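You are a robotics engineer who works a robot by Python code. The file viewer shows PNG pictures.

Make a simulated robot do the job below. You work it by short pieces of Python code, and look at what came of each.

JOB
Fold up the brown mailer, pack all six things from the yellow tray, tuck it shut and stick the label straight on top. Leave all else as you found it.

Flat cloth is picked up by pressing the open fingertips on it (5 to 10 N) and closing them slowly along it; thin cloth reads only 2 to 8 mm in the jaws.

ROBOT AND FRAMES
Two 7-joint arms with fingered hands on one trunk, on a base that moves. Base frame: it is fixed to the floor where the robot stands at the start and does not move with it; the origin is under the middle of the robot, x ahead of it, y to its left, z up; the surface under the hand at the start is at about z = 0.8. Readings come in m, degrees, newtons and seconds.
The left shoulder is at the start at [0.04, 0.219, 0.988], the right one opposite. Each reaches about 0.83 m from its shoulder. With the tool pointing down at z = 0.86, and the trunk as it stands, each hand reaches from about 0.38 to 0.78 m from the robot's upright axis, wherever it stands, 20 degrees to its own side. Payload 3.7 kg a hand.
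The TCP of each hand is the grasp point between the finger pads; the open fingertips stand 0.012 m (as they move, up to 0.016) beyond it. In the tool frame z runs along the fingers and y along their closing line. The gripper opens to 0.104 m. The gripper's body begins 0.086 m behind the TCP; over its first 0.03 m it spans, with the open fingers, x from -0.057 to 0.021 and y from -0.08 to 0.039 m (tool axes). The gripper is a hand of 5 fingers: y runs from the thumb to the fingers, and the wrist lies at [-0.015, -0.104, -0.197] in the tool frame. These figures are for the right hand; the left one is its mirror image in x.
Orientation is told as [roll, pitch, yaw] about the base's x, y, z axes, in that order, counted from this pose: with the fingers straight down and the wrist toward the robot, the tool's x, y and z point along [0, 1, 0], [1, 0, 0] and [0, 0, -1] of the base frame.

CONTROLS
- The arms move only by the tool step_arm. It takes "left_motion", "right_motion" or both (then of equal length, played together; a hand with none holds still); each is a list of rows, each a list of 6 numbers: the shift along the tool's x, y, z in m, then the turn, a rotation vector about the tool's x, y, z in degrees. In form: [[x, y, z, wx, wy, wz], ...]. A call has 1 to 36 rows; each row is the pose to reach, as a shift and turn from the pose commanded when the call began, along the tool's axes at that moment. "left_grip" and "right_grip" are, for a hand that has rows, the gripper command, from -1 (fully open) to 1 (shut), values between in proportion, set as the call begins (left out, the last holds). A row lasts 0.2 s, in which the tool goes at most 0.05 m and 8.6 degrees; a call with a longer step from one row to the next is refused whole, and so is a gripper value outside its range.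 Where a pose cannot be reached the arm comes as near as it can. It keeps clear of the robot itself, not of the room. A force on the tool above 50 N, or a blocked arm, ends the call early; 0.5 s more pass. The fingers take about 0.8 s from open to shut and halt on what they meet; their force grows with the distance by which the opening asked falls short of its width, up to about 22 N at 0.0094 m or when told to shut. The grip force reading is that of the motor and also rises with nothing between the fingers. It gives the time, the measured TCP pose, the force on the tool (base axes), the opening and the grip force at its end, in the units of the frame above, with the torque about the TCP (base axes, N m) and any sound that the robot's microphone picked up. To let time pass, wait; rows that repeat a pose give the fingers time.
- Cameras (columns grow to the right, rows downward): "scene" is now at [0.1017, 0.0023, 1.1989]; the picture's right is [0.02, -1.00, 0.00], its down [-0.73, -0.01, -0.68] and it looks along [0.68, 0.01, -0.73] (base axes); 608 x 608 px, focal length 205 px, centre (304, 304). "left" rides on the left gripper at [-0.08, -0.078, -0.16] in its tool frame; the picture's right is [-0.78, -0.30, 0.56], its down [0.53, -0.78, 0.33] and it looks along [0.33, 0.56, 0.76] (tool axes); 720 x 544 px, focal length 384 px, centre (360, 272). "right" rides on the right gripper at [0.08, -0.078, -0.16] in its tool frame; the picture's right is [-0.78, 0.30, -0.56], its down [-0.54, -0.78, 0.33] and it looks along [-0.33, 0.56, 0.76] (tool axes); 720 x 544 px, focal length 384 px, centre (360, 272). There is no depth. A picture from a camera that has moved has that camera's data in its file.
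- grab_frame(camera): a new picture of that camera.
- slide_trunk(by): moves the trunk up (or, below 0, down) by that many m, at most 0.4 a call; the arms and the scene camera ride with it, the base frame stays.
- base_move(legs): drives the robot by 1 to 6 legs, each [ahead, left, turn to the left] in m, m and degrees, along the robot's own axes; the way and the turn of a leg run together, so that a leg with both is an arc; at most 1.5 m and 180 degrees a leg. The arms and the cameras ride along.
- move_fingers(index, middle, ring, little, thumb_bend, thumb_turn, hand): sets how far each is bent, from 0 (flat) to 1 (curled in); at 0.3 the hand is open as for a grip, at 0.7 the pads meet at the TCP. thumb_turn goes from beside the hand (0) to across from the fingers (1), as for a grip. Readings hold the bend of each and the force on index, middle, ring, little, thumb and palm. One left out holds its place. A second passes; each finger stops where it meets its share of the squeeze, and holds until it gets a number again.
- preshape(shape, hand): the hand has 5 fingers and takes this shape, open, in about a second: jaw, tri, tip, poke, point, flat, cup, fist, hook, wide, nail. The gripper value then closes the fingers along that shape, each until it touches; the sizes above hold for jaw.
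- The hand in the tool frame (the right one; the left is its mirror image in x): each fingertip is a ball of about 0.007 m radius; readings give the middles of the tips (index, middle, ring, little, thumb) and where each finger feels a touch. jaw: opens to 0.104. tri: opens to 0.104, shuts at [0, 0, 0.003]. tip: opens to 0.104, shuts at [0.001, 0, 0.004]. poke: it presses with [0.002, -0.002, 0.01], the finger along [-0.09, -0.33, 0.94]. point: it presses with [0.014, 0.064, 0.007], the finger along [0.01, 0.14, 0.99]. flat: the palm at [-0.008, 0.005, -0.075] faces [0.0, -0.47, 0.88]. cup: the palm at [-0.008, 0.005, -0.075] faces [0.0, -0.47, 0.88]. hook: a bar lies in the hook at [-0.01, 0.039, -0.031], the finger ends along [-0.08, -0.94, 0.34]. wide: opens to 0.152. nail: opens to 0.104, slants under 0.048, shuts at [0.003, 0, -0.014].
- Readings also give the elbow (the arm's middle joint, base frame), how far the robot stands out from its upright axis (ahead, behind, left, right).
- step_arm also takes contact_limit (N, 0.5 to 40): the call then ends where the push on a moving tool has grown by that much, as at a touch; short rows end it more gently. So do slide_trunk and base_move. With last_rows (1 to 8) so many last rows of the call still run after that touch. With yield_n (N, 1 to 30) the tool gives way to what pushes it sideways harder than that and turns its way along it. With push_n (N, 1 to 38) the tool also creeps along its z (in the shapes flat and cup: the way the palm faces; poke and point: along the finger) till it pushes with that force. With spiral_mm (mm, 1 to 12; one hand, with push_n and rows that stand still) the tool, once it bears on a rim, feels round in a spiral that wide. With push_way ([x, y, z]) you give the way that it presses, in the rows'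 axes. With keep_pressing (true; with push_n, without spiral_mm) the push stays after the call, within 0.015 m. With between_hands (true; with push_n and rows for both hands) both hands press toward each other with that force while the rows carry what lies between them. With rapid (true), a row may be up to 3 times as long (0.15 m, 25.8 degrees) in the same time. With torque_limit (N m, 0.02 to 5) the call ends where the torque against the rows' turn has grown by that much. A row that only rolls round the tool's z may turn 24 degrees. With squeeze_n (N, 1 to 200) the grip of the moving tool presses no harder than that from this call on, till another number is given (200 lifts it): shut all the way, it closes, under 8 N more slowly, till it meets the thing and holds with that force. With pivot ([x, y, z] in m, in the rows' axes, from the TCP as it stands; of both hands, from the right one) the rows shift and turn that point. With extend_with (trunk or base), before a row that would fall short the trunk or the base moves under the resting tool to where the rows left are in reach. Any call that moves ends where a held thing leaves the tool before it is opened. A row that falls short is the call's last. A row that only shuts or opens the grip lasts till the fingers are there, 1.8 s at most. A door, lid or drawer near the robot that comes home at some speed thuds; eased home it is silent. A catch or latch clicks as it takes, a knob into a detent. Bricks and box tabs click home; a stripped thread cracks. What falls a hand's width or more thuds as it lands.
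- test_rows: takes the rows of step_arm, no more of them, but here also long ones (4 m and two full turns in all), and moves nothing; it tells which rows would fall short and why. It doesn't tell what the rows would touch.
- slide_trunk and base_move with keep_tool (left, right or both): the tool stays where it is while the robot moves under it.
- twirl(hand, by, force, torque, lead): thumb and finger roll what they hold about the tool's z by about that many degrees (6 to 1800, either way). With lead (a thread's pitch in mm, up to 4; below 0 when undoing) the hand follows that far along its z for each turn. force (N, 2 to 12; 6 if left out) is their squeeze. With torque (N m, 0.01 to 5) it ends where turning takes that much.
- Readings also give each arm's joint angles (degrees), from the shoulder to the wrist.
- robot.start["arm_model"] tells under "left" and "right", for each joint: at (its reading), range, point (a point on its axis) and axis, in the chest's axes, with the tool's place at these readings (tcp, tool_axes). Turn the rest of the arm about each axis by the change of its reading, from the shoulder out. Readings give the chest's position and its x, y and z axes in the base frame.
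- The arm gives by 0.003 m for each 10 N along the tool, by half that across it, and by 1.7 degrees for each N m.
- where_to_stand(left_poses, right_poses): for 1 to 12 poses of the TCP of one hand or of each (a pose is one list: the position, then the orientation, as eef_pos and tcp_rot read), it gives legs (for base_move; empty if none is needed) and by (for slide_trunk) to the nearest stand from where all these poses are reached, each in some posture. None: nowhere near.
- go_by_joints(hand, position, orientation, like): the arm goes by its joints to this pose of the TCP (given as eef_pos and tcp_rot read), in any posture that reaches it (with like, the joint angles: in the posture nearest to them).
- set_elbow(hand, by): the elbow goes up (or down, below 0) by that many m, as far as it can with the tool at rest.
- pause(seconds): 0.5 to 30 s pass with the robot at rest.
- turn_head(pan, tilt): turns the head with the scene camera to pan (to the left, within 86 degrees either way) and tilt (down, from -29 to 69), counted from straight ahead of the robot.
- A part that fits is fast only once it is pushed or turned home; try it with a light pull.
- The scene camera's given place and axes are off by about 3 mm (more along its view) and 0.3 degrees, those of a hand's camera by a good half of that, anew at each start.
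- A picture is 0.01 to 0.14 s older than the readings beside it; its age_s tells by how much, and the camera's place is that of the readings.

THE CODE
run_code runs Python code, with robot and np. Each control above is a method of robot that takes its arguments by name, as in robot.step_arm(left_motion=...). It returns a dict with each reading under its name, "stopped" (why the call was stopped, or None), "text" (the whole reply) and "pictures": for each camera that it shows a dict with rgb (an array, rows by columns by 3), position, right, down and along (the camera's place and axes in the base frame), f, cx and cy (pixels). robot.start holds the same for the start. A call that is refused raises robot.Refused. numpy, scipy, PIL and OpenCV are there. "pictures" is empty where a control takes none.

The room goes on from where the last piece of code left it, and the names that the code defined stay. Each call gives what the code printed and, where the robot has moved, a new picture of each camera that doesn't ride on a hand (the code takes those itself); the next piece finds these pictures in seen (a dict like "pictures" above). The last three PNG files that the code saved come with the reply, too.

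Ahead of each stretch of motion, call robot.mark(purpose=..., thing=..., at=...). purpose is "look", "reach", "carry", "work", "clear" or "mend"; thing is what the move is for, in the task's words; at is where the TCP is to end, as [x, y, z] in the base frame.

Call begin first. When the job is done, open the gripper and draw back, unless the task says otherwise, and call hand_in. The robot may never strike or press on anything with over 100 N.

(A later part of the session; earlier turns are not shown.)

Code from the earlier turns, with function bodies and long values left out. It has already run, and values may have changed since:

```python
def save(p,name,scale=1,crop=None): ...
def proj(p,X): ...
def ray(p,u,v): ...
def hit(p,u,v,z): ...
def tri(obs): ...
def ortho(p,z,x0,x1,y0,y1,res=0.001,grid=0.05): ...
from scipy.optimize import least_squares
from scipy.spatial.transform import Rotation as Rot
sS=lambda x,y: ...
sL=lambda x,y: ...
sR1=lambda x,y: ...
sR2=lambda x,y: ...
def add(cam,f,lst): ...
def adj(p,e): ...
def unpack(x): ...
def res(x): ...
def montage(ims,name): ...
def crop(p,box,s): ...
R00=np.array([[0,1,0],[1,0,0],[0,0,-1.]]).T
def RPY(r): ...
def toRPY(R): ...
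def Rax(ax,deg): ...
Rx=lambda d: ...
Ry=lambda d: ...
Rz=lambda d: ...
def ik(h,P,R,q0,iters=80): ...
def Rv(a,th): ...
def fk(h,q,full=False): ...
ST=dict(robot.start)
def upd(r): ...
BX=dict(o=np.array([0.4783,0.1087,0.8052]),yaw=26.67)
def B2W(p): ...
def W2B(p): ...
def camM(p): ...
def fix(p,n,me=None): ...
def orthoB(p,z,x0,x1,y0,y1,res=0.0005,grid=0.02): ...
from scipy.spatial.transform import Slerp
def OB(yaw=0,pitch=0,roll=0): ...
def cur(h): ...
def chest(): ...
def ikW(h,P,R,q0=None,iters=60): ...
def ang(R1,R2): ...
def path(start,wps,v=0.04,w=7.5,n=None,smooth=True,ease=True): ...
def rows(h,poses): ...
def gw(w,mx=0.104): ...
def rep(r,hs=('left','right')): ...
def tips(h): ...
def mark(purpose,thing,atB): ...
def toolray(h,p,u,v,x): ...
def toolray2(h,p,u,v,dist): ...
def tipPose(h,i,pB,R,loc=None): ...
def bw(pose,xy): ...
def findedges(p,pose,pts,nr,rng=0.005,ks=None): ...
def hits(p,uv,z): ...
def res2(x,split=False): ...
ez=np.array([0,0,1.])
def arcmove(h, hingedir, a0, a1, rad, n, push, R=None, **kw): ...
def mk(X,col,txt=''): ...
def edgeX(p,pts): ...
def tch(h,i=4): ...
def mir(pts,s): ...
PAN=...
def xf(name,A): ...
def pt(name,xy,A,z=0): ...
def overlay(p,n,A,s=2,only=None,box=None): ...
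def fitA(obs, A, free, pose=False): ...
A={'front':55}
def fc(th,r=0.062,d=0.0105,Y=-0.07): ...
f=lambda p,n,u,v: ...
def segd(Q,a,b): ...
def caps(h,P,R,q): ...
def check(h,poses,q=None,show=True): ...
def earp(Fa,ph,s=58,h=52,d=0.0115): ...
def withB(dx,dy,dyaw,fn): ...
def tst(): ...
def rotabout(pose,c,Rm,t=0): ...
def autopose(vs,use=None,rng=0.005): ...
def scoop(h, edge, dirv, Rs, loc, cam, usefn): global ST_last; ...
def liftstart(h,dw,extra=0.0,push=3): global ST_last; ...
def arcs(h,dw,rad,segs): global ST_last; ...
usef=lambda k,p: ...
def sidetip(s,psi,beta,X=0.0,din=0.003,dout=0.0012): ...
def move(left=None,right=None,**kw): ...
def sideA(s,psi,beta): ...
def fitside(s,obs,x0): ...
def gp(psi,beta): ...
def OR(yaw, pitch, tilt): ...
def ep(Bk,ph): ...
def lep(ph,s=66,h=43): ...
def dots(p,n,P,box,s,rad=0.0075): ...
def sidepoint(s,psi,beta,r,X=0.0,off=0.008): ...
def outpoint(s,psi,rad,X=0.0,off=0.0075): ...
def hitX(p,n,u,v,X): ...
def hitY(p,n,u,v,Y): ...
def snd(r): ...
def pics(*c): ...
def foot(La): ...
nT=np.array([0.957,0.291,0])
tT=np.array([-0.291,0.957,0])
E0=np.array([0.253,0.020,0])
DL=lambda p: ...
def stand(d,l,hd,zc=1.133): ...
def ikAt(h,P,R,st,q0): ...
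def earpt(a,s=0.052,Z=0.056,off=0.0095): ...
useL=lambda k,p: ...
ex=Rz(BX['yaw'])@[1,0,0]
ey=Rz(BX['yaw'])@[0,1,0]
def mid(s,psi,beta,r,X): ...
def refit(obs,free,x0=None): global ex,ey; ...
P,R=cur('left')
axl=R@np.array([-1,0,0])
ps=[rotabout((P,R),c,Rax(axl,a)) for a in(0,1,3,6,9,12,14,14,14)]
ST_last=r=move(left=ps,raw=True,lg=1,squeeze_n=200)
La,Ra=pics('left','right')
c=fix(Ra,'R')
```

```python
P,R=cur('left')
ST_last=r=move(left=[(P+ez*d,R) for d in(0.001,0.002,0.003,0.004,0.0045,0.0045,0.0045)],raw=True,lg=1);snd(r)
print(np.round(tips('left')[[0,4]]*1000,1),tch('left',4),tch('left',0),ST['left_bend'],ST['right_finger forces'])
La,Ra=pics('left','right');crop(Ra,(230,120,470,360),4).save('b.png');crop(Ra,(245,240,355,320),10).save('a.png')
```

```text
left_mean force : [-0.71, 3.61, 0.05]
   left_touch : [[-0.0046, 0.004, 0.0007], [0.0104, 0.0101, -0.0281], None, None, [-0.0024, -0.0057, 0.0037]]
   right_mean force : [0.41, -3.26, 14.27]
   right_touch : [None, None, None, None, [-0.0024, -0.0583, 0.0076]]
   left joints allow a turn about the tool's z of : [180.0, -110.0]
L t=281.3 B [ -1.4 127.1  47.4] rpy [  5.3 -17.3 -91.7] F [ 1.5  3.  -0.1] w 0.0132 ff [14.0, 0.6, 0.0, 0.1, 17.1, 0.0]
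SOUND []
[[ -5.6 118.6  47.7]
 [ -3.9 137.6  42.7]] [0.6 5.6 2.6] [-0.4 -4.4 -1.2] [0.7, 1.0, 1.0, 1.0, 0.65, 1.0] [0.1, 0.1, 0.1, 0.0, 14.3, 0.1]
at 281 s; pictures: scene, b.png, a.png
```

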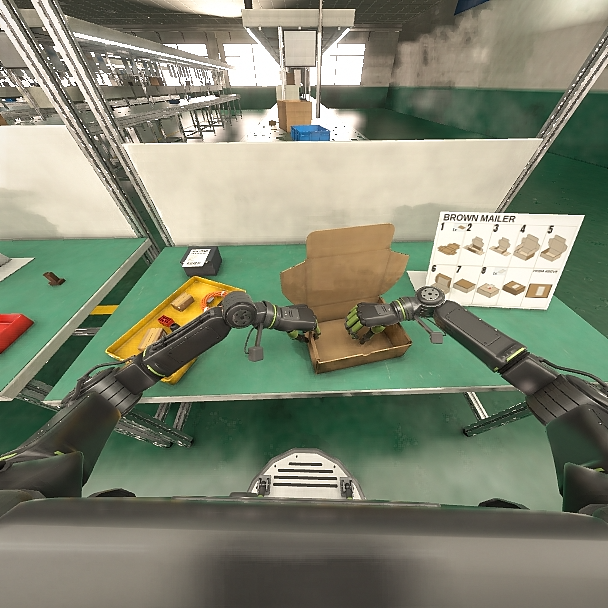

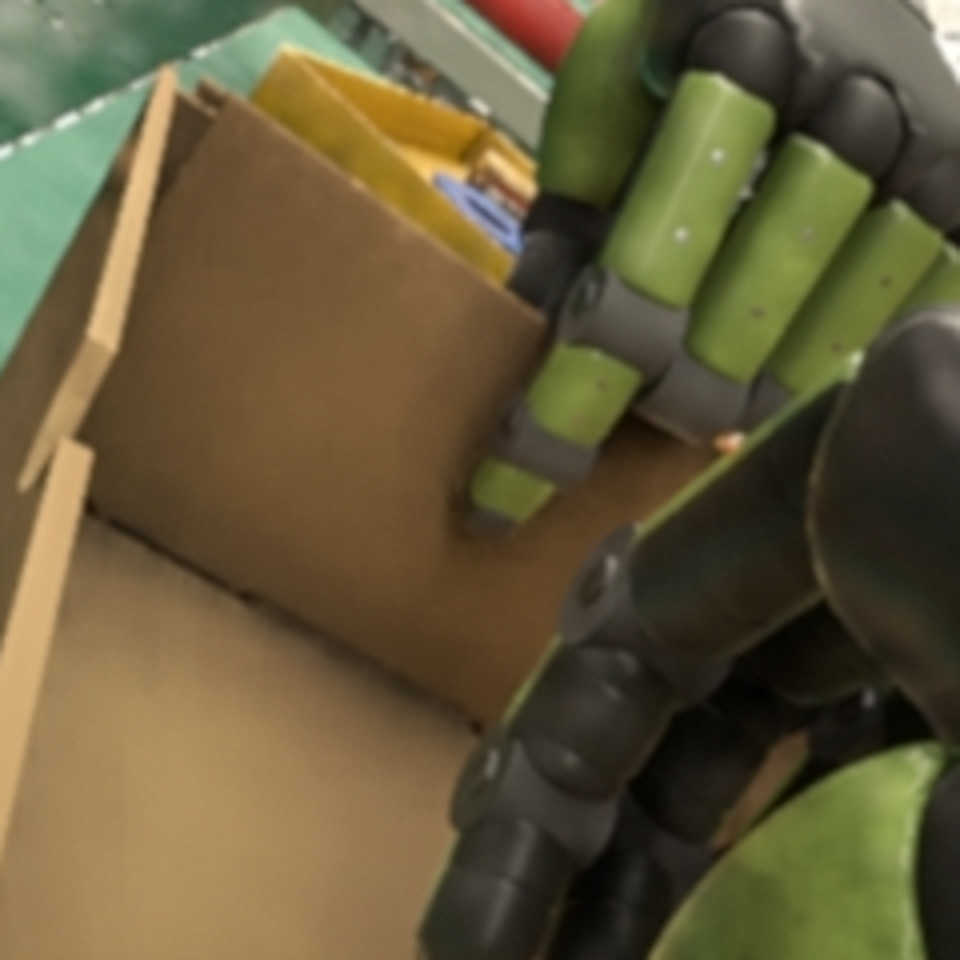

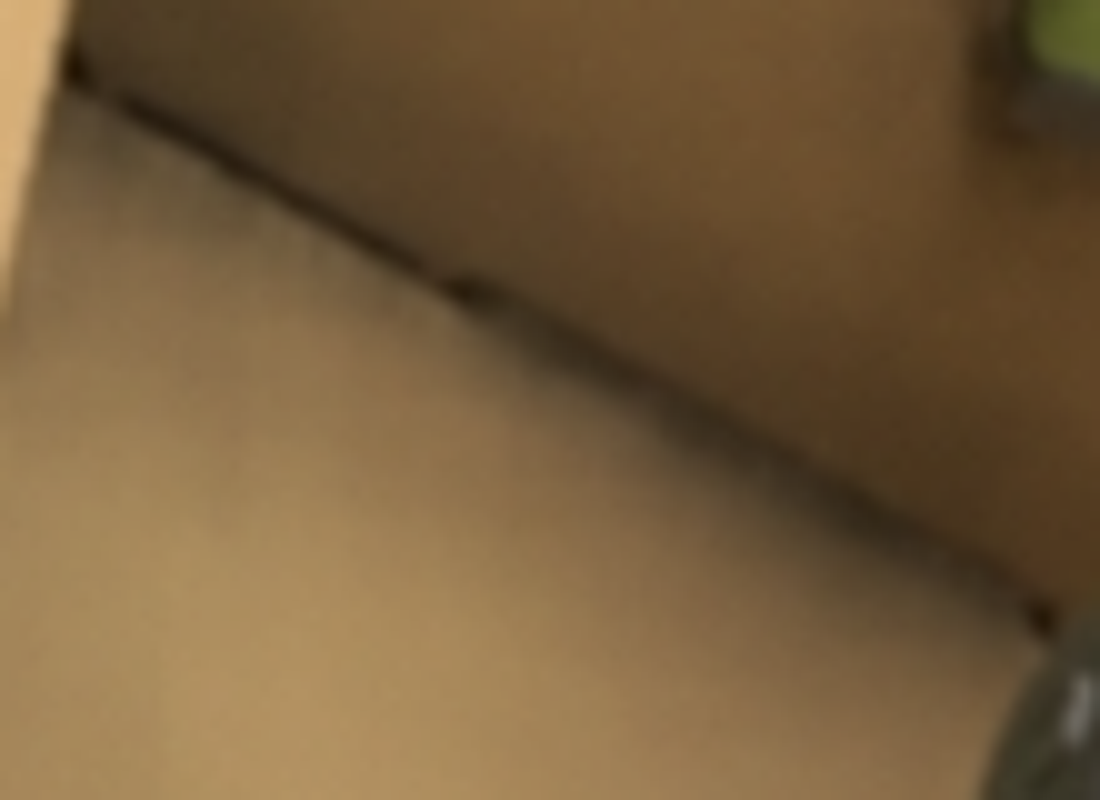

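```python
P,R=cur('left');c=P+R@np.array([0,-0.006,0.003]);axl=R@np.array([-1,0,0])
ps=[rotabout((P,R),c,Rax(axl,-a),t=-ey*0.0025*min(1,a/12)) for a in(2,5,8,11,13,13,13,13,13,13,13,13)]
mark('work','brown mailer: press left wall tabs home',W2B(ps[-1][0]-ez*0.005))
ST_last=r=move(left=ps,raw=True,squeeze_n=11,push_n=30,push_way=[float(x) for x in R.T@-ez]);snd(r)
print(np.round(tips('left')[[0,4]]*1000,1),tch('left',4),tch('left',0),ST['left_bend'],ST['right_finger forces'])
La,Ra=pics('left','right');crop(Ra,(230,120,470,360),4).save('b.png');crop(Ra,(245,240,355,320),10).save('a.png')
```

```text
left_mean force : [-3.71, 7.83, 31.81]
   left_touch : [[-0.002, 0.0023, 0.0014], [0.0085, 0.0039, -0.0323], None, None, [-0.0012, -0.0081, 0.0029]]
   right_mean force : [1.76, -2.18, 11.12]
   right_touch : [None, None, None, None, [0.0016, -0.0601, 0.0087]]
   left joints allow a turn about the tool's z of : [170.0, -110.0]
   heard : click, click
L t=283.9 B [ -2.9 123.6  42.8] rpy [  5.8  -5.8 -90.6] F [-0.3  7.9 31.5] w 0.0156 ff [3.8, 20.7, 0.0, 0.0, 12.7, 0.1]
SOUND ['heard: click, click']
[[ -4.7 117.1  42.3]
 [ -3.6 136.6  39.1]] [-0.1  5.2  0.6] [-0.2 -4.1  0.4] [0.71, 1.0, 1.0, 1.0, 0.64, 1.0] [0.1, 0.0, 0.1, 0.0, 11.3, 0.0]
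at 284 s; pictures: scene, b.png, a.png
```

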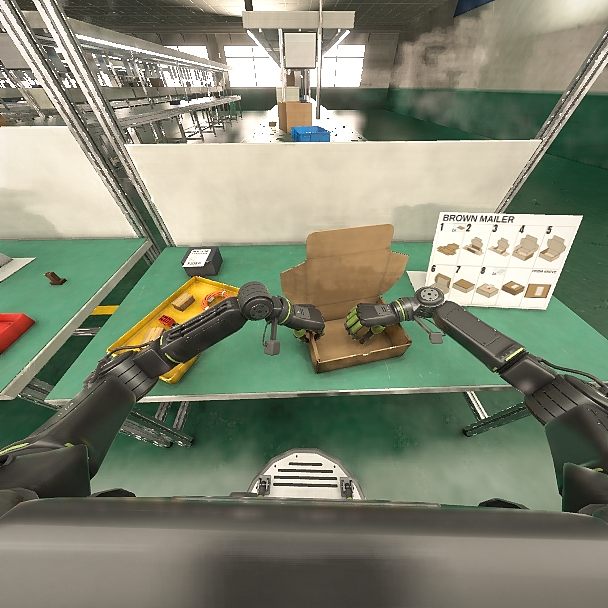

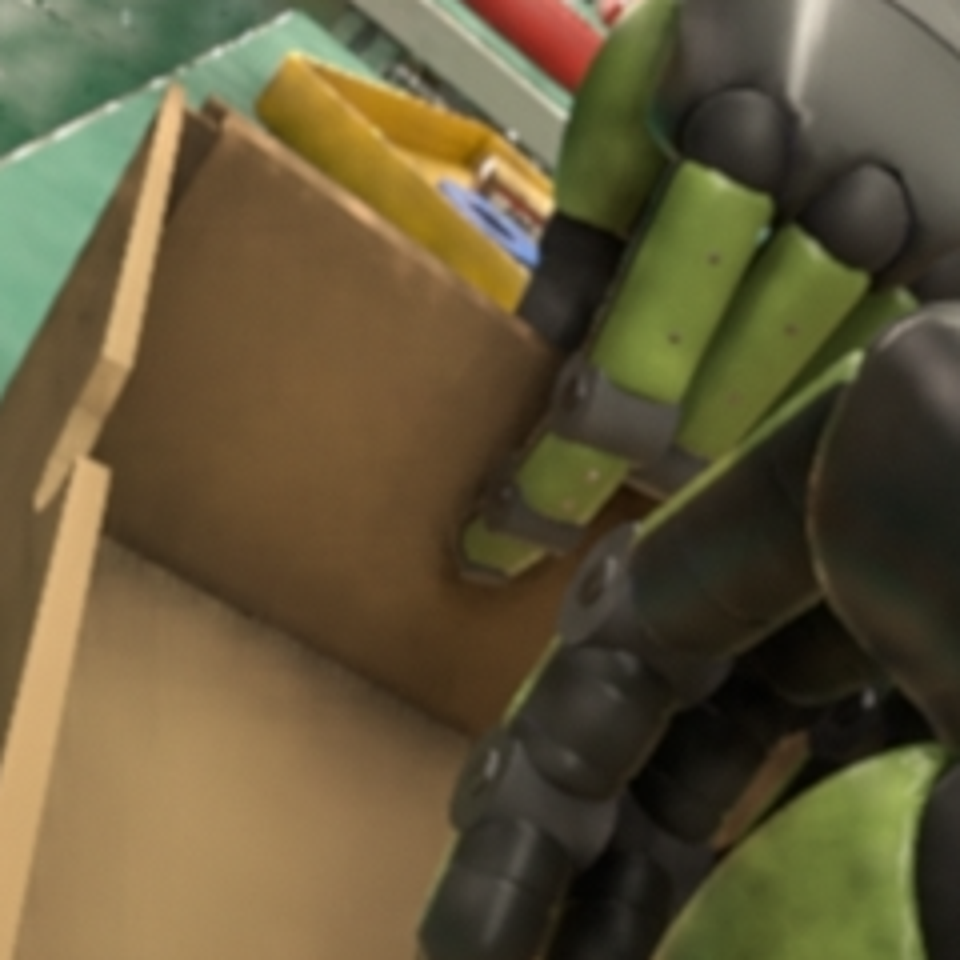

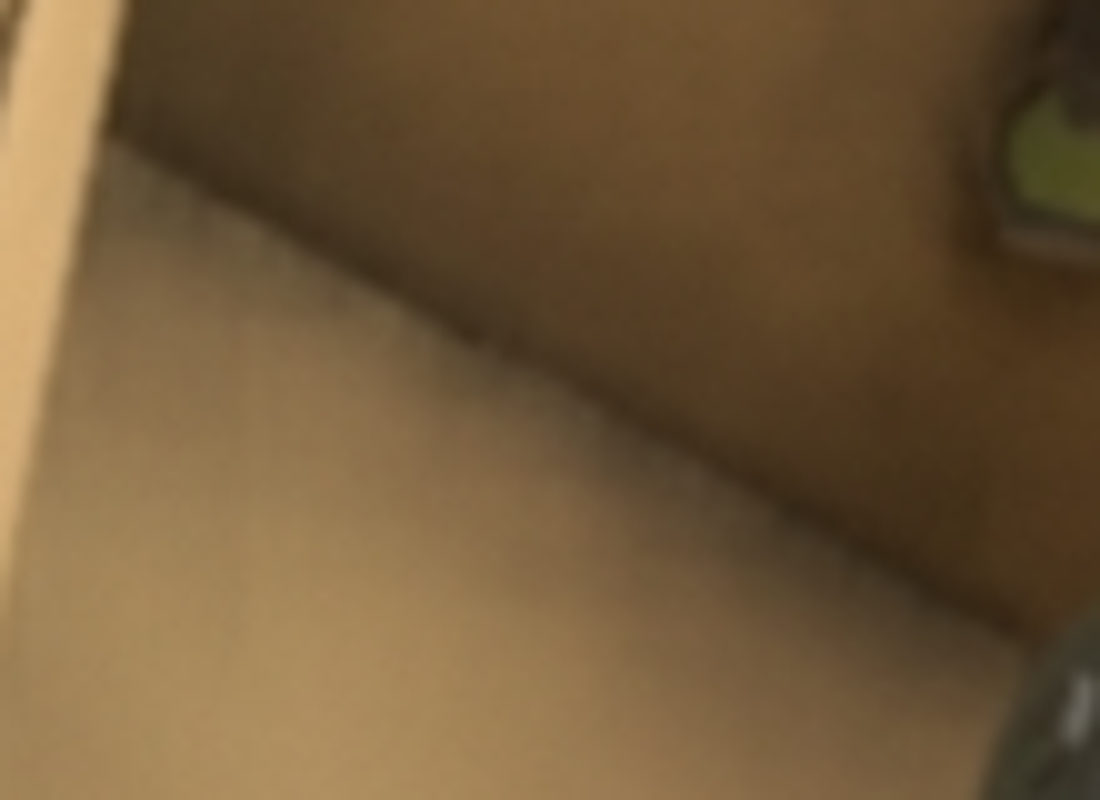

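```python
A.update({'outL':90,'rollL':90,'inL':90,'feL':90,'beL':90})
PL,RL=cur('left');PR,RR=cur('right')
T=PL+ez*0.018+ex*0.036+ey*0.085;RT=Rz(-9)@RL
lp=[(PL+ez*0.018*min(1,(k+1)/4),RL) for k in range(5)]+path((PL+ez*0.018,RL),[(T,RT)],n=8)
park=(B2W([-0.045,-0.135,0.140]),OR(78,-20,5))
rp=path((PR,RR),[(PR+ez*0.06,RR),(PR+ez*0.10-ey*0.02,RR),park],n=13)
check('right',rp);check('left',lp)
mark('carry','brown mailer',W2B(T))
ST_last=r=move(left=lp,right=rp,raw=True);snd(r)
La,Ra,Sa=pics('left','right','scene')
save(La,'a.png',1.5);save(Ra,'b.png',1.5);crop(Sa,(90,210,450,400),4).save('c.png')
```

```text
right {'easel': (np.float64(0.16), 'fore'), 'table': (np.float64(0.092), 'wrist')} [ 53.  66. -48.  88. 131. -78. -80.]
left {'easel': (np.float64(0.425), 'palm'), 'table': (np.float64(0.091), 'upper')} [ 49.  40. -51. 105.  84. -69. -39.]
   left_touch : [[-0.0005, 0.0048, 0.0023], [0.0099, 0.0056, -0.0304], None, None, [-0.0014, -0.0049, 0.0023]]
   left joints allow a turn about the tool's z of : [160.0, -110.0]
   right joints allow a turn about the tool's z of : [220.0, -110.0]
L t=287.7 B [ 31.1 206.4  43.8] rpy [  4.7  -5.2 -99.5] F [-2.  -1.6  4.9] w 0.0139 ff [9.9, 5.4, 0.1, 0.0, 7.8, 0.0]
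R t=287.7 B [ -44.7 -136.5  130.6] rpy [ -4.7 -21.9  79.6] F [-0.  -0.5  0. ] w 0.0292 ff [0.1, 0.1, 0.1, 0.0, 0.0, 0.0]
SOUND []
at 288 s; pictures: scene, a.png, b.png, c.png
```

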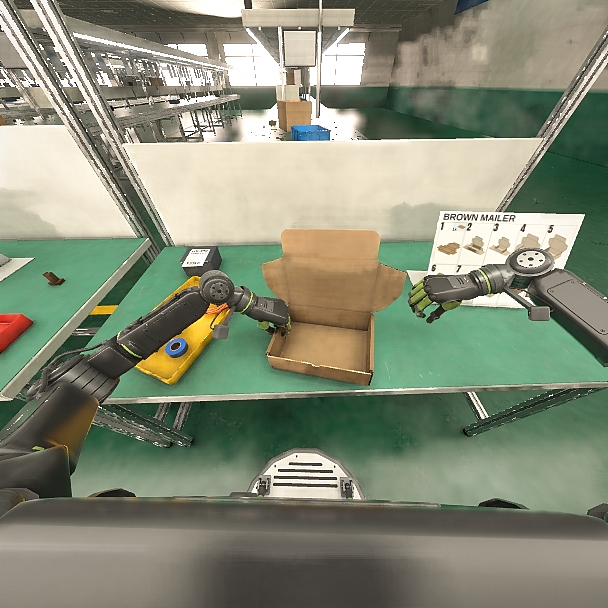

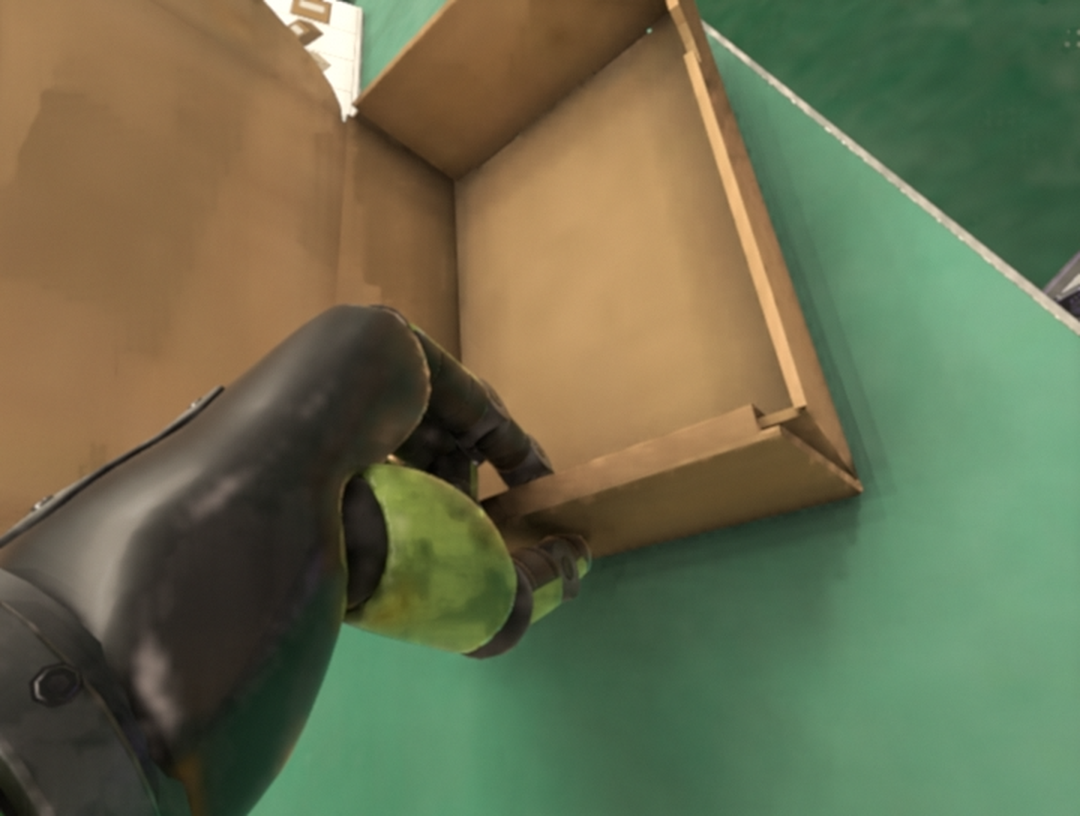

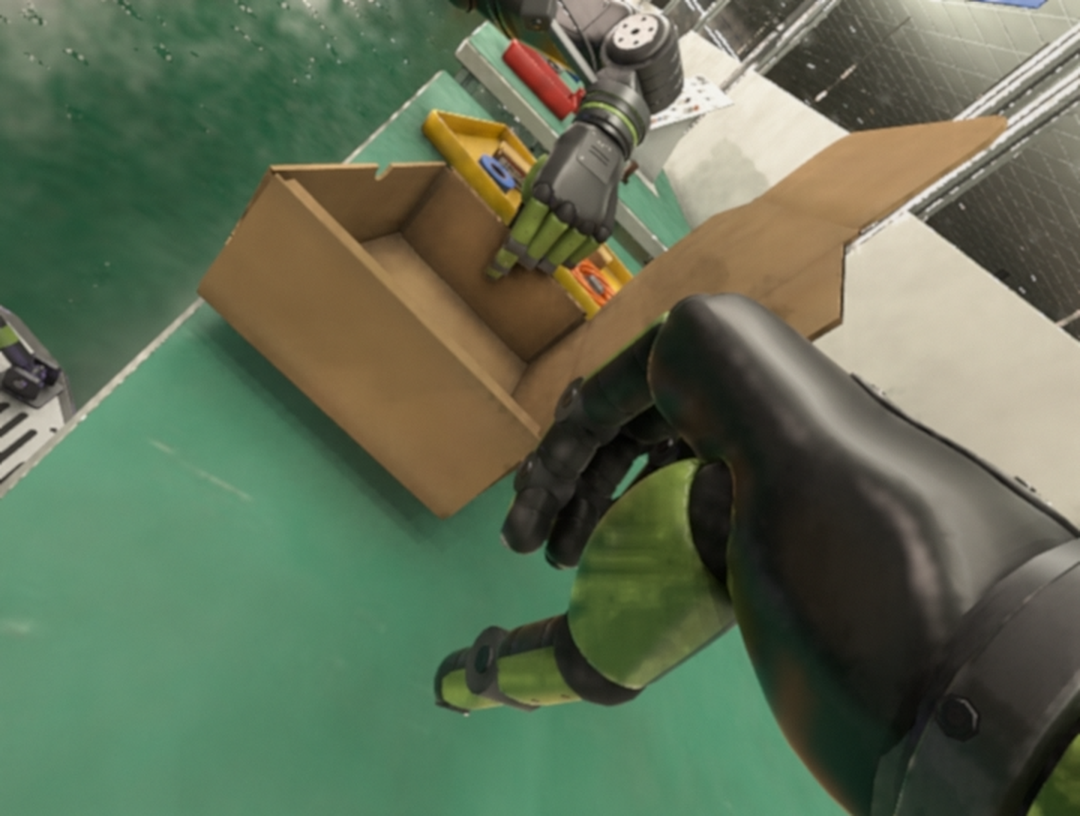

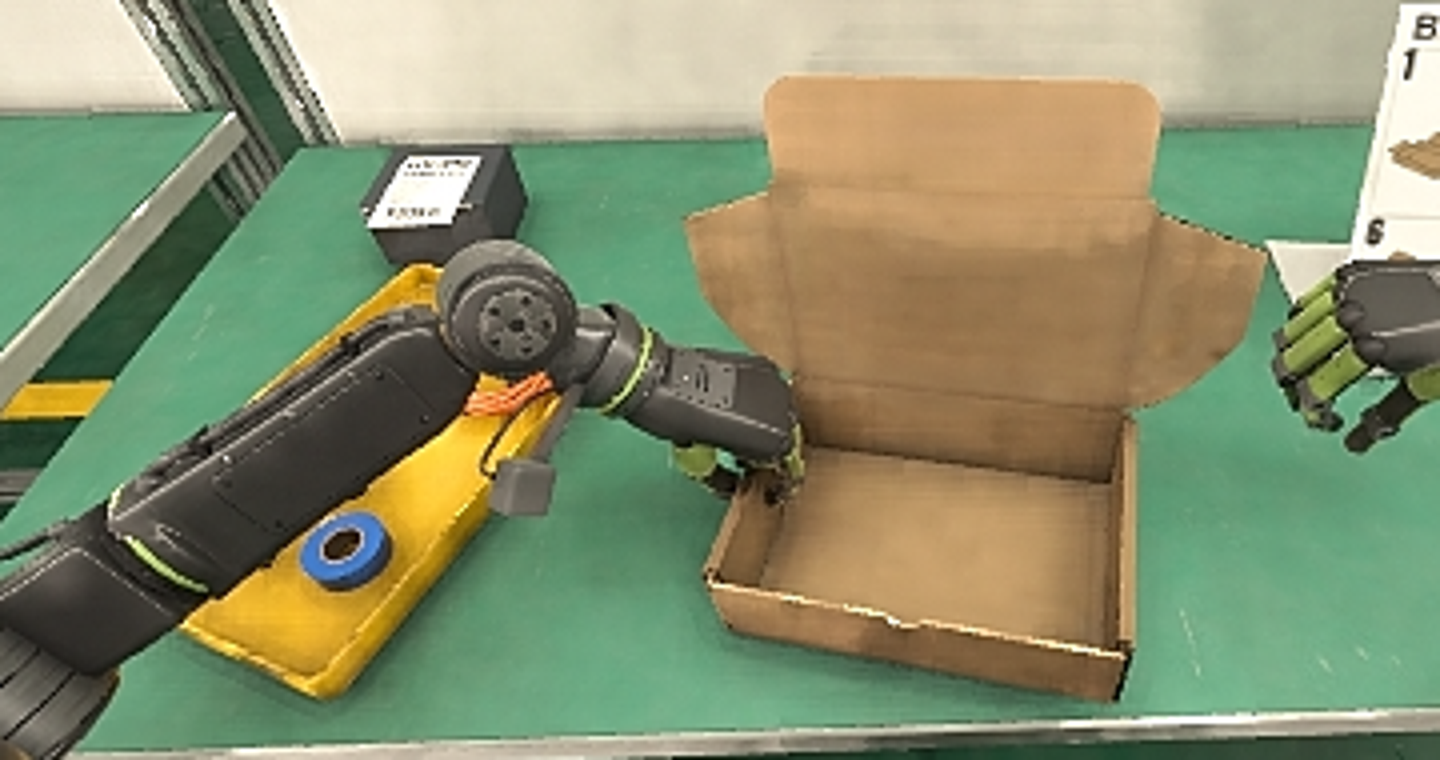

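```python
def fit6(obs,o0,y0,full=True):
    def f(x):
        Rm=Rz(x[3])@(Rx(x[4])@Ry(x[5]) if full else np.eye(3));o=x[:3]*1 if full else np.r_[x[:2],0.803]
        return np.concatenate([proj(fix(p,n),o+Rm@np.array(q))-[u,v] for p,n,q,u,v in obs])
    s=least_squares(f,np.r_[o0,y0,0,0],x_scale=[.001,.001,.001,1,1,1]);print(np.round(s.x,4),np.round(s.fun,1));return s.x
S4=lambda u,v:(90+u/4,210+v/4)
obs6=[(Ra,'R',(-0.0855,-0.1297,-0.0024),198/1.5,291/1.5),(Ra,'R',(0.0855,-0.1297,-0.0024),445/1.5,516/1.5),(Ra,'R',pt('front',(-159.5,-125),A,-0.0012),272/1.5,167/1.5),(Ra,'R',pt('front',(-159.5,125),A,-0.0012),447/1.5,163/1.5),
(La,'L',(-0.0855,0.1297,-0.0024),862/1.5,490/1.5),(La,'L',pt('front',(-159.5,125),A,-0.0012),803/1.5,405/1.5),(La,'L',(0.0838,-0.1205,0),455/1.5,181/1.5),
(Sa,'S',(-0.0862,-0.128,-0.0024),*S4(1115,700)),(Sa,'S',(-0.0862,0.128,-0.0024),*S4(732,630)),(Sa,'S',pt('dustL',(294,183),A),*S4(684,217)),(Sa,'S',pt('dustR',(294,-183),A),*S4(1266,252))]
x6=fit6(obs6,[0.37,0.17,0.803],5)
```

```text
[ 0.3345  0.1522  0.8172  1.169  -6.0681  0.0695] [-2.4 -1.  -0.2  3.2 -0.5 -2.7 -2.3 -0.4  0.1  2.  -0.5 -0.5 -3.4  3.6
 -0.1  0.7 -0.4  0.5  0.2 -0.3 -0.3 -1.3]
at 288 s; pictures: none, as the robot has not moved
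```

```python
import inspect
print(PAN.keys(),A)
La,Ra,Sa=pics('left','right','scene')
save(Sa,'s.png',2);save(La,'l.png',1.3);save(Ra,'r.png',1.3)
for k in ST:
    if k not in('text','arm_model'): print(k,ST[k])
```

```text
dict_keys(['base', 'front', 'back', 'lid', 'tuck', 'feL', 'beL', 'outL', 'rollL', 'inL', 'dustL', 'feR', 'beR', 'outR', 'rollR', 'inR', 'dustR']) {'front': np.float64(84.7), 'feR': 90, 'feL': 90, 'beR': 90, 'outR': 90, 'rollR': 90, 'inR': 90, 'back': np.float64(84.2), 'beL': 90, 'lid': np.float64(-0.5), 'outL': 90, 'rollL': 90, 'inL': 90}
stopped None
time_s 287.7
left_eef_pos [0.3303, 0.2815, 0.8468]
left_tcp_rot [4.7, -5.2, -73.1]
left_ft_force [-1.1, -2.3, 4.9]
left_ft_torque [-0.02, -0.06, -0.04]
left_width 0.0139
left_gripper_force 11.1
left_shape tip
left_bend [0.7, 1.0, 1.0, 1.0, 0.66, 1.0]
left_finger forces [9.9, 5.4, 0.1, 0.0, 7.8, 0.0]
left_fingertips [[-0.0008, 0.0095, 0.0027], [0.0089, -0.0016, -0.0605], [0.0252, -0.0044, -0.0652], [0.0374, -0.0059, -0.0711], [0.001, -0.0112, 0.0027]]
left_joint angles [47.8, 39.5, -51.7, 104.7, 82.8, -67.9, -39.3]
left_elbow [0.0549, 0.5537, 0.9708]
right_eef_pos [0.4151, -0.0593, 0.9336]
right_tcp_rot [-4.7, -21.9, 106.0]
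right_ft_force [0.2, -0.5, 0.0]
right_ft_torque [0.02, 0.01, 0.01]
right_width 0.0292
right_gripper_force 0.1
right_shape fingers
right_bend [0.8, 0.8, 0.8, 0.8, 0.41, 1.0]
right_finger forces [0.1, 0.1, 0.1, 0.0, 0.0, 0.0]
right_fingertips [[0.0042, -0.0119, -0.0138], [-0.0103, -0.0103, -0.0161], [-0.0251, -0.0115, -0.0199], [-0.0347, -0.0071, -0.0266], [0.0002, -0.0533, 0.0018]]
right_joint angles [51.6, 65.7, -47.2, 87.9, 131.3, -78.2, -80.5]
right_elbow [0.1968, -0.3499, 1.0531]
trunk travel left (down, up) [-0.371, 0.1]
robot x, y, heading [-0.0773, 0.1015, 13.7]
stands out [0.503, 0.363, 0.485, 0.572]
chest position [-0.0782, 0.0999, 1.1317]
chest axes [[0.9713, 0.238, -0.0011], [-0.238, 0.9713, 0.0014], [0.0014, -0.0011, 1.0]]
head pan, tilt [0.9, 46.8]
left joints allow a turn about the tool's z of [160.0, -110.0]
right joints allow a turn about the tool's z of [220.0, -110.0]
left_mean force [-3.71, 7.83, 31.81]
left_still pressing with 8
left_touch [[-0.0005, 0.0048, 0.0023], [0.0099, 0.0056, -0.0304], None, None, [-0.0014, -0.0049, 0.0023]]
right_mean force [1.76, -2.18, 11.12]
stopped in row 9 (right hand) the force on the tool changed by as much as was asked; the commanded pose now lies on the row's line, as far along as the tool got
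right_touch [None, None, None, None, [0.0016, -0.0601, 0.0087]]
stopped in row 4 (right hand) the force on the tool changed by as much as was asked; the commanded pose now lies on the row's line, as far along as the tool got
stopped in row 6 (right hand) the force on the tool changed by as much as was asked; the commanded pose now lies on the row's line, as far along as the tool got
taken 
stopped in row 8 (right hand) the force on the tool changed by as much as was asked; the commanded pose now lies on the row's line, as far along as the tool got
stopped in row 7 (right hand) the force on the tool changed by as much as was asked; the commanded pose now lies on the row's line, as far along as the tool got
right_still pressing with 12
stopped in row 6 (left hand) the held thing left the tool; the commanded pose is now the measured one
stopped in row 4 (left hand) the held thing left the tool; the commanded pose is now the measured one
heard click, click
stopped in row 9 (left hand) the force on the tool changed by as much as was asked; the commanded pose now lies on the row's line, as far along as the tool got
at 288 s; pictures: s.png, l.png, r.png
```

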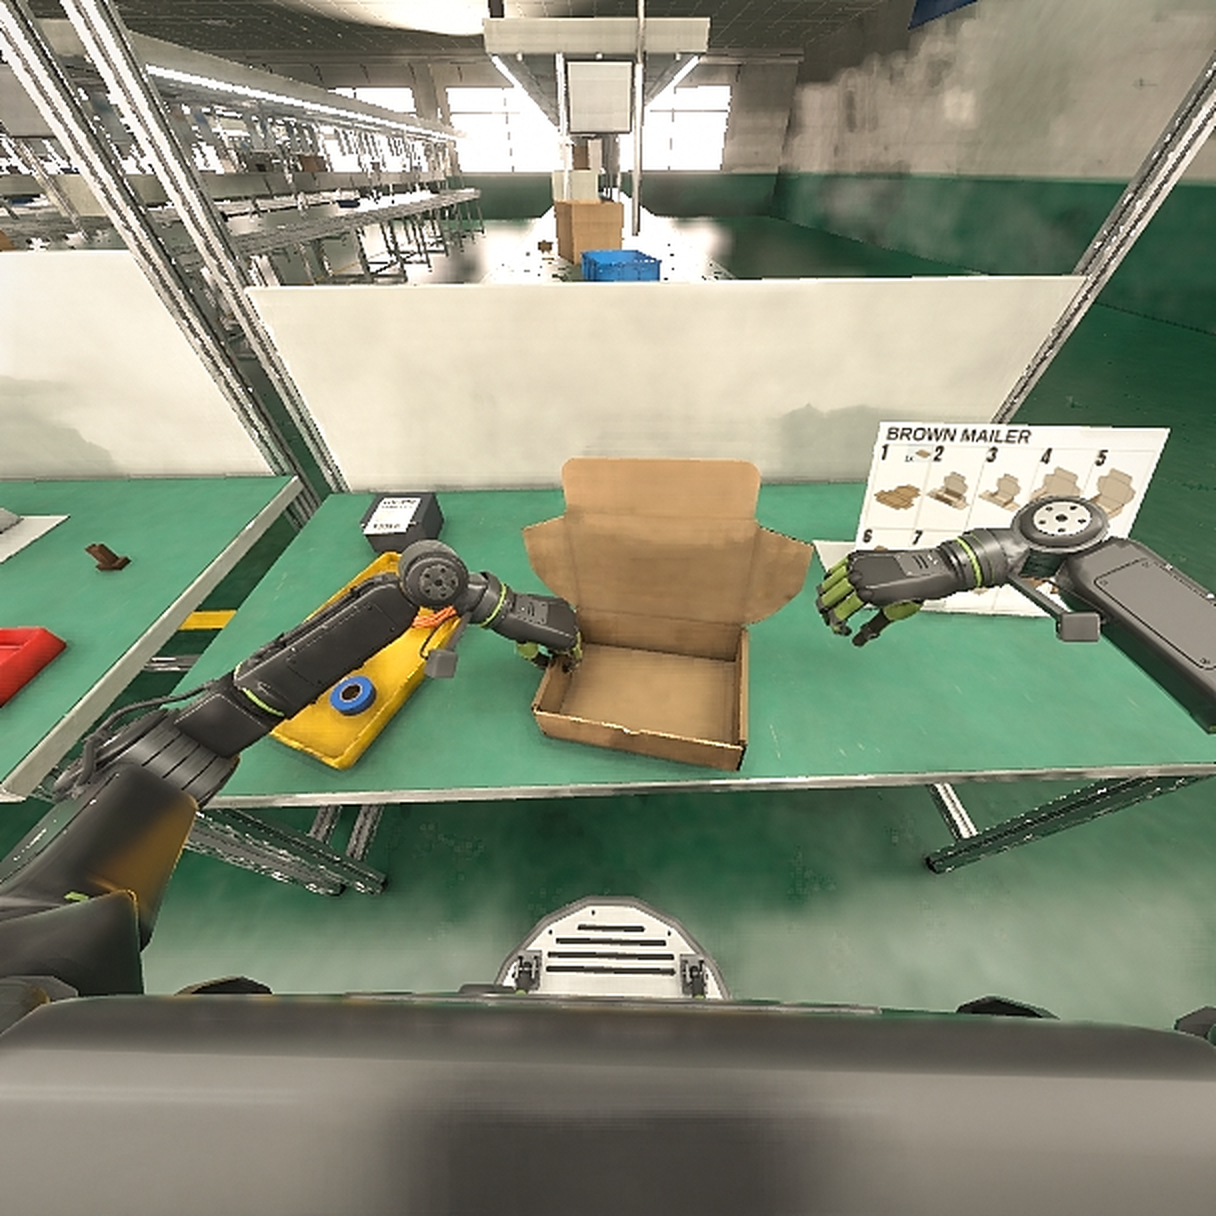

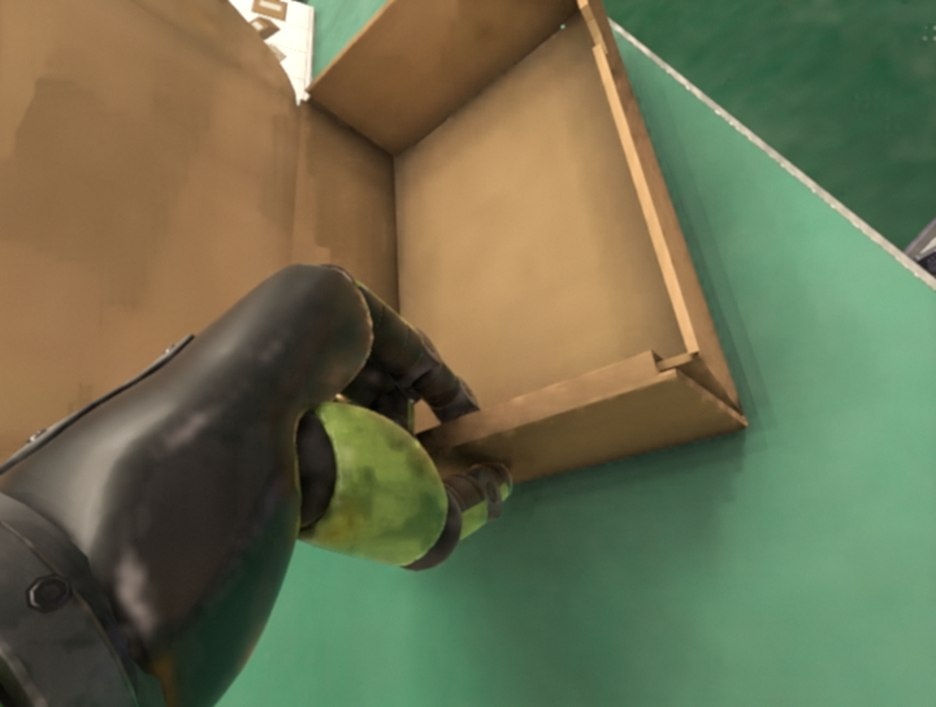

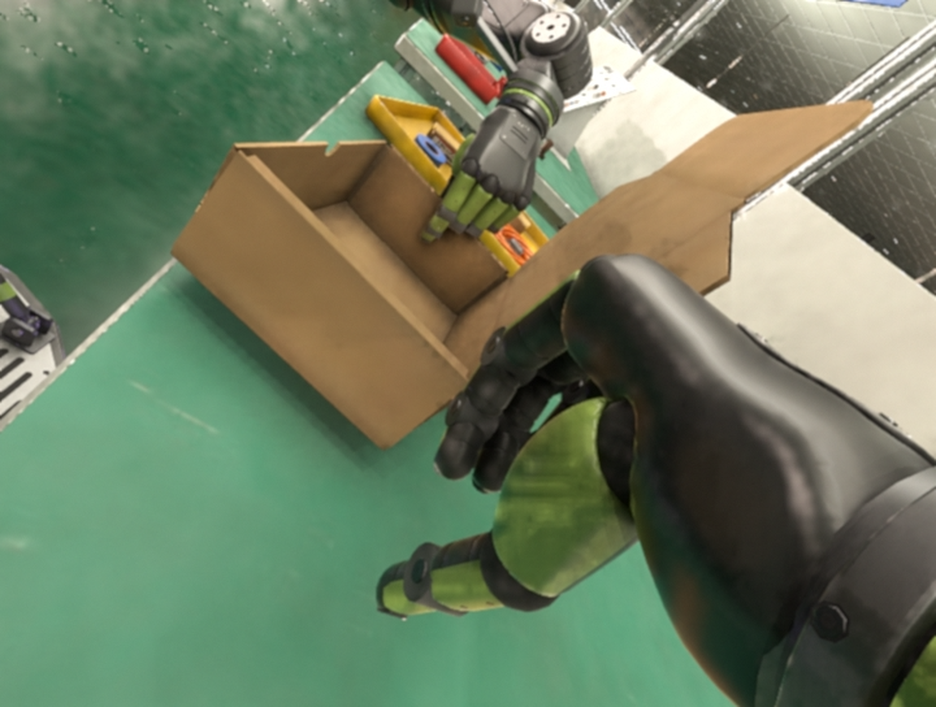

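```python
R6=Rz(x6[3])@Rx(x6[4])@Ry(x6[5]);o6=x6[:3].copy()
def W6(p): return o6+np.asarray(p,float)/1000@R6.T
cor=[(sx*84,sy*Y,Z) for sx in(-1,1) for sy in(-1,1) for Y,Z in((132,76),(120.5,76),(132,-3))]
montage([dots(Ra,'R',W2B(W6(cor)),(100,60,500,380),2,0.002),dots(La,'L',W2B(W6(cor)),(200,0,620,400),1.6,0.002)],'m.png')
print(np.round((cur('left')[0]-o6)@R6*1000,1))
Rr=R6@Rz(90)@Ry(-8)@R00
pre=(W6((5,-126,105)),Rr);gp=(W6((5,-126,53)),Rr)
yawN=15.;oN=np.r_[(E0+nT*0.19+tT*0.105)[:2],0.803];RN=Rz(yawN)
print(oN)
def tr(pose,s):
    Rm=Slerp([0,1],Rot.from_matrix([R6,RN]))(s).as_matrix();o=o6+(oN-o6)*s
    return (o+Rm@R6.T@(pose[0]-o6),Rm@R6.T@pose[1])
move(right=[pre,gp,tr(gp,1)],test=True)
check('right',[pre,gp,tr(gp,1)])
print(pre[0],toRPY(Rr),tr(gp,1)[0],toRPY(tr(gp,1)[1]),tr(cur('left'),1)[0],toRPY(tr(cur('left'),1)[1]))
```

```text
[ -1.7 125.5  43.1]
[0.404275 0.175775 0.803   ]
9 rows: every row is in reach
right fingertips at the last pose, as now bent (base frame): [[0.44, 0.041, 0.869], [0.454, 0.047, 0.871], [0.469, 0.049, 0.875], [0.478, 0.054, 0.882], [0.455, 0.006, 0.847]]
right {'easel': (np.float64(0.171), 'fore'), 'table': (np.float64(0.127), 'palm')} [ 61.  45. -61.  81. 109. -73. -66.]
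[0.34199336 0.03814734 0.93494992] [ 6.91156667e-02 -1.93188120e+00  9.11593354e+01] [0.44171583 0.05536244 0.856     ] [  0.  -8. 105.] [0.37019986 0.29656594 0.84608071] [  6.40933705   0.62341407 -59.33366977]
at 288 s; pictures: scene, m.png
```

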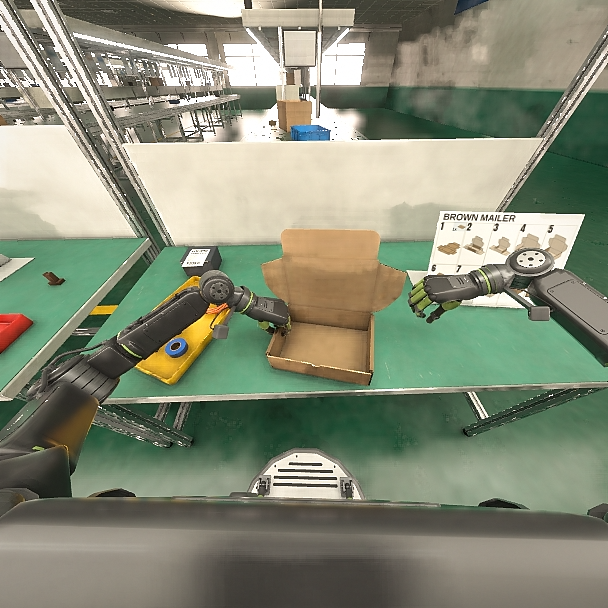

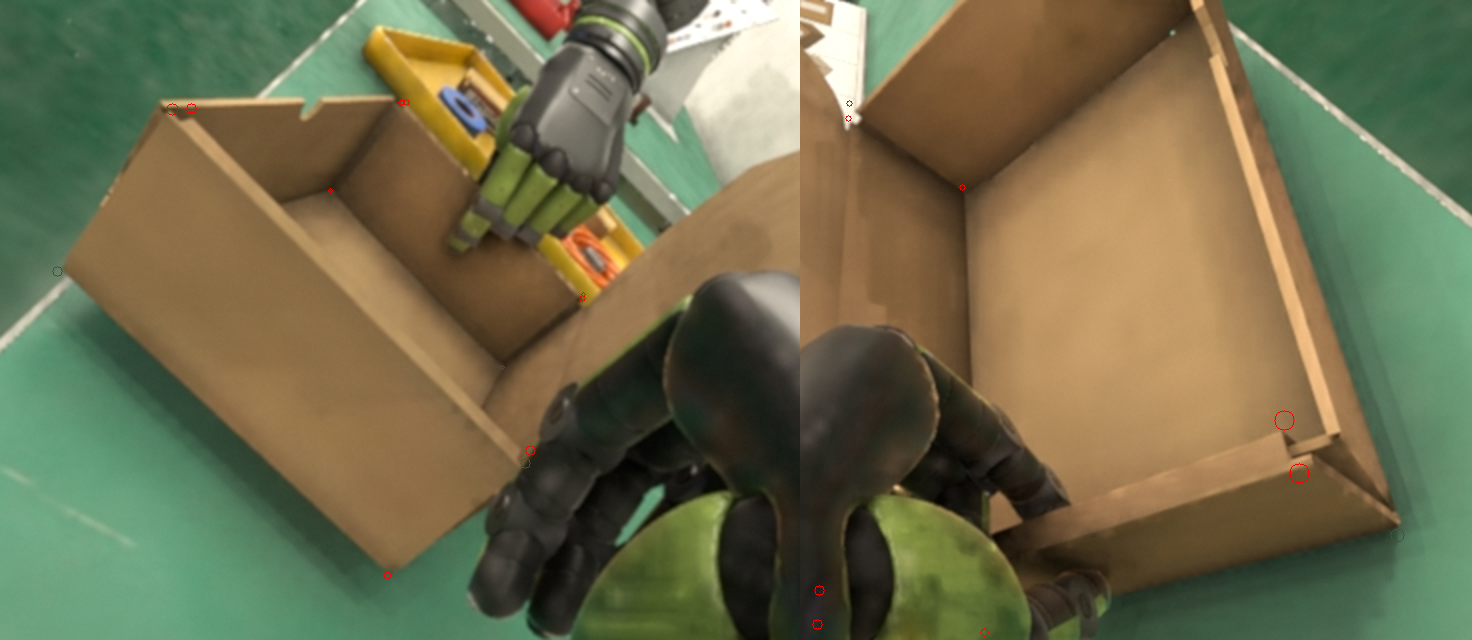

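```python
gp=(W6((5,-125.5,53)),Rr);pre=(W6((8,-127,100)),Rr)
robot.mark(purpose='mend',thing='brown mailer',at=[round(float(x),4) for x in gp[0]])
upd(robot.preshape(shape='tip',hand='right'))
move(right=[(W6((40,-165,112)),Rot.from_matrix([cur('right')[1],Rr]).mean().as_matrix()),pre,gp],v=0.035,rg=gw(0.04))
Ra,Sa=pics('right','scene');save(Ra,'r.png',1.3)
print(np.round((B2W(tips('right'))-o6)@R6*1000))
```

```text
left_touch : [[-0.0004, 0.0035, 0.0032], [0.0095, 0.0039, -0.0312], None, None, [-0.0021, -0.0058, 0.0023]]
   right_touch : [None, None, None, [-0.0472, 0.0247, -0.0725], None]
   right joints allow a turn about the tool's z of : [160.0, -170.0]
R t=290.7 B [-67.5 -19.3  81.7] rpy [ 0.1 -1.9 64.9] F [-0.7 -1.3 -0.1] w 0.0412 ff [0.0, 0.1, 0.1, 1.3, 0.0, 0.0]
[[   6.  -96.   54.]
 [  15. -133.  100.]
 [  31. -137.  108.]
 [  42. -140.  112.]
 [   5. -151.   47.]]
at 291 s; pictures: scene, r.png
```

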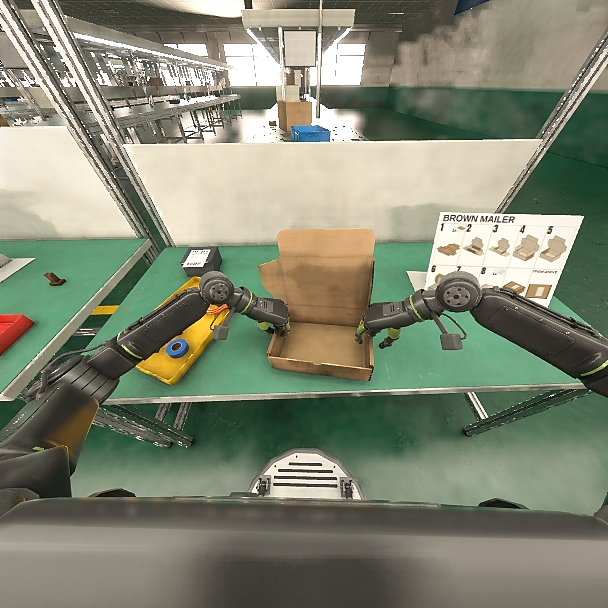

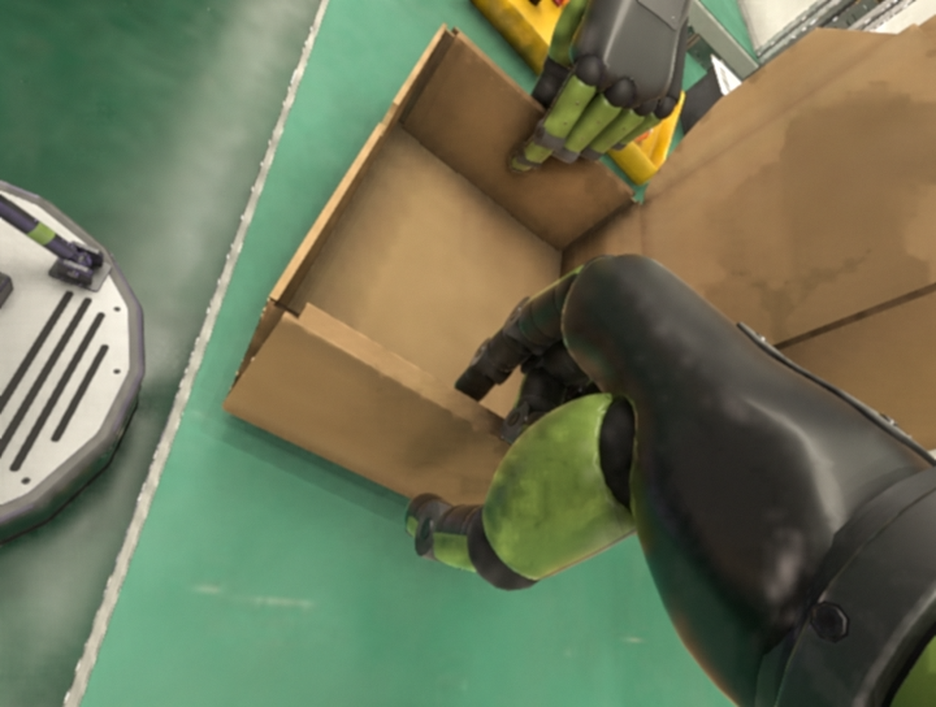

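```python
La,Ra,Sa=pics('left','right','scene');save(La,'l.png',1.3);crop(Sa,(230,210,470,400),5).save('s.png')
```

```text
at 291 s; pictures: l.png, s.png
```

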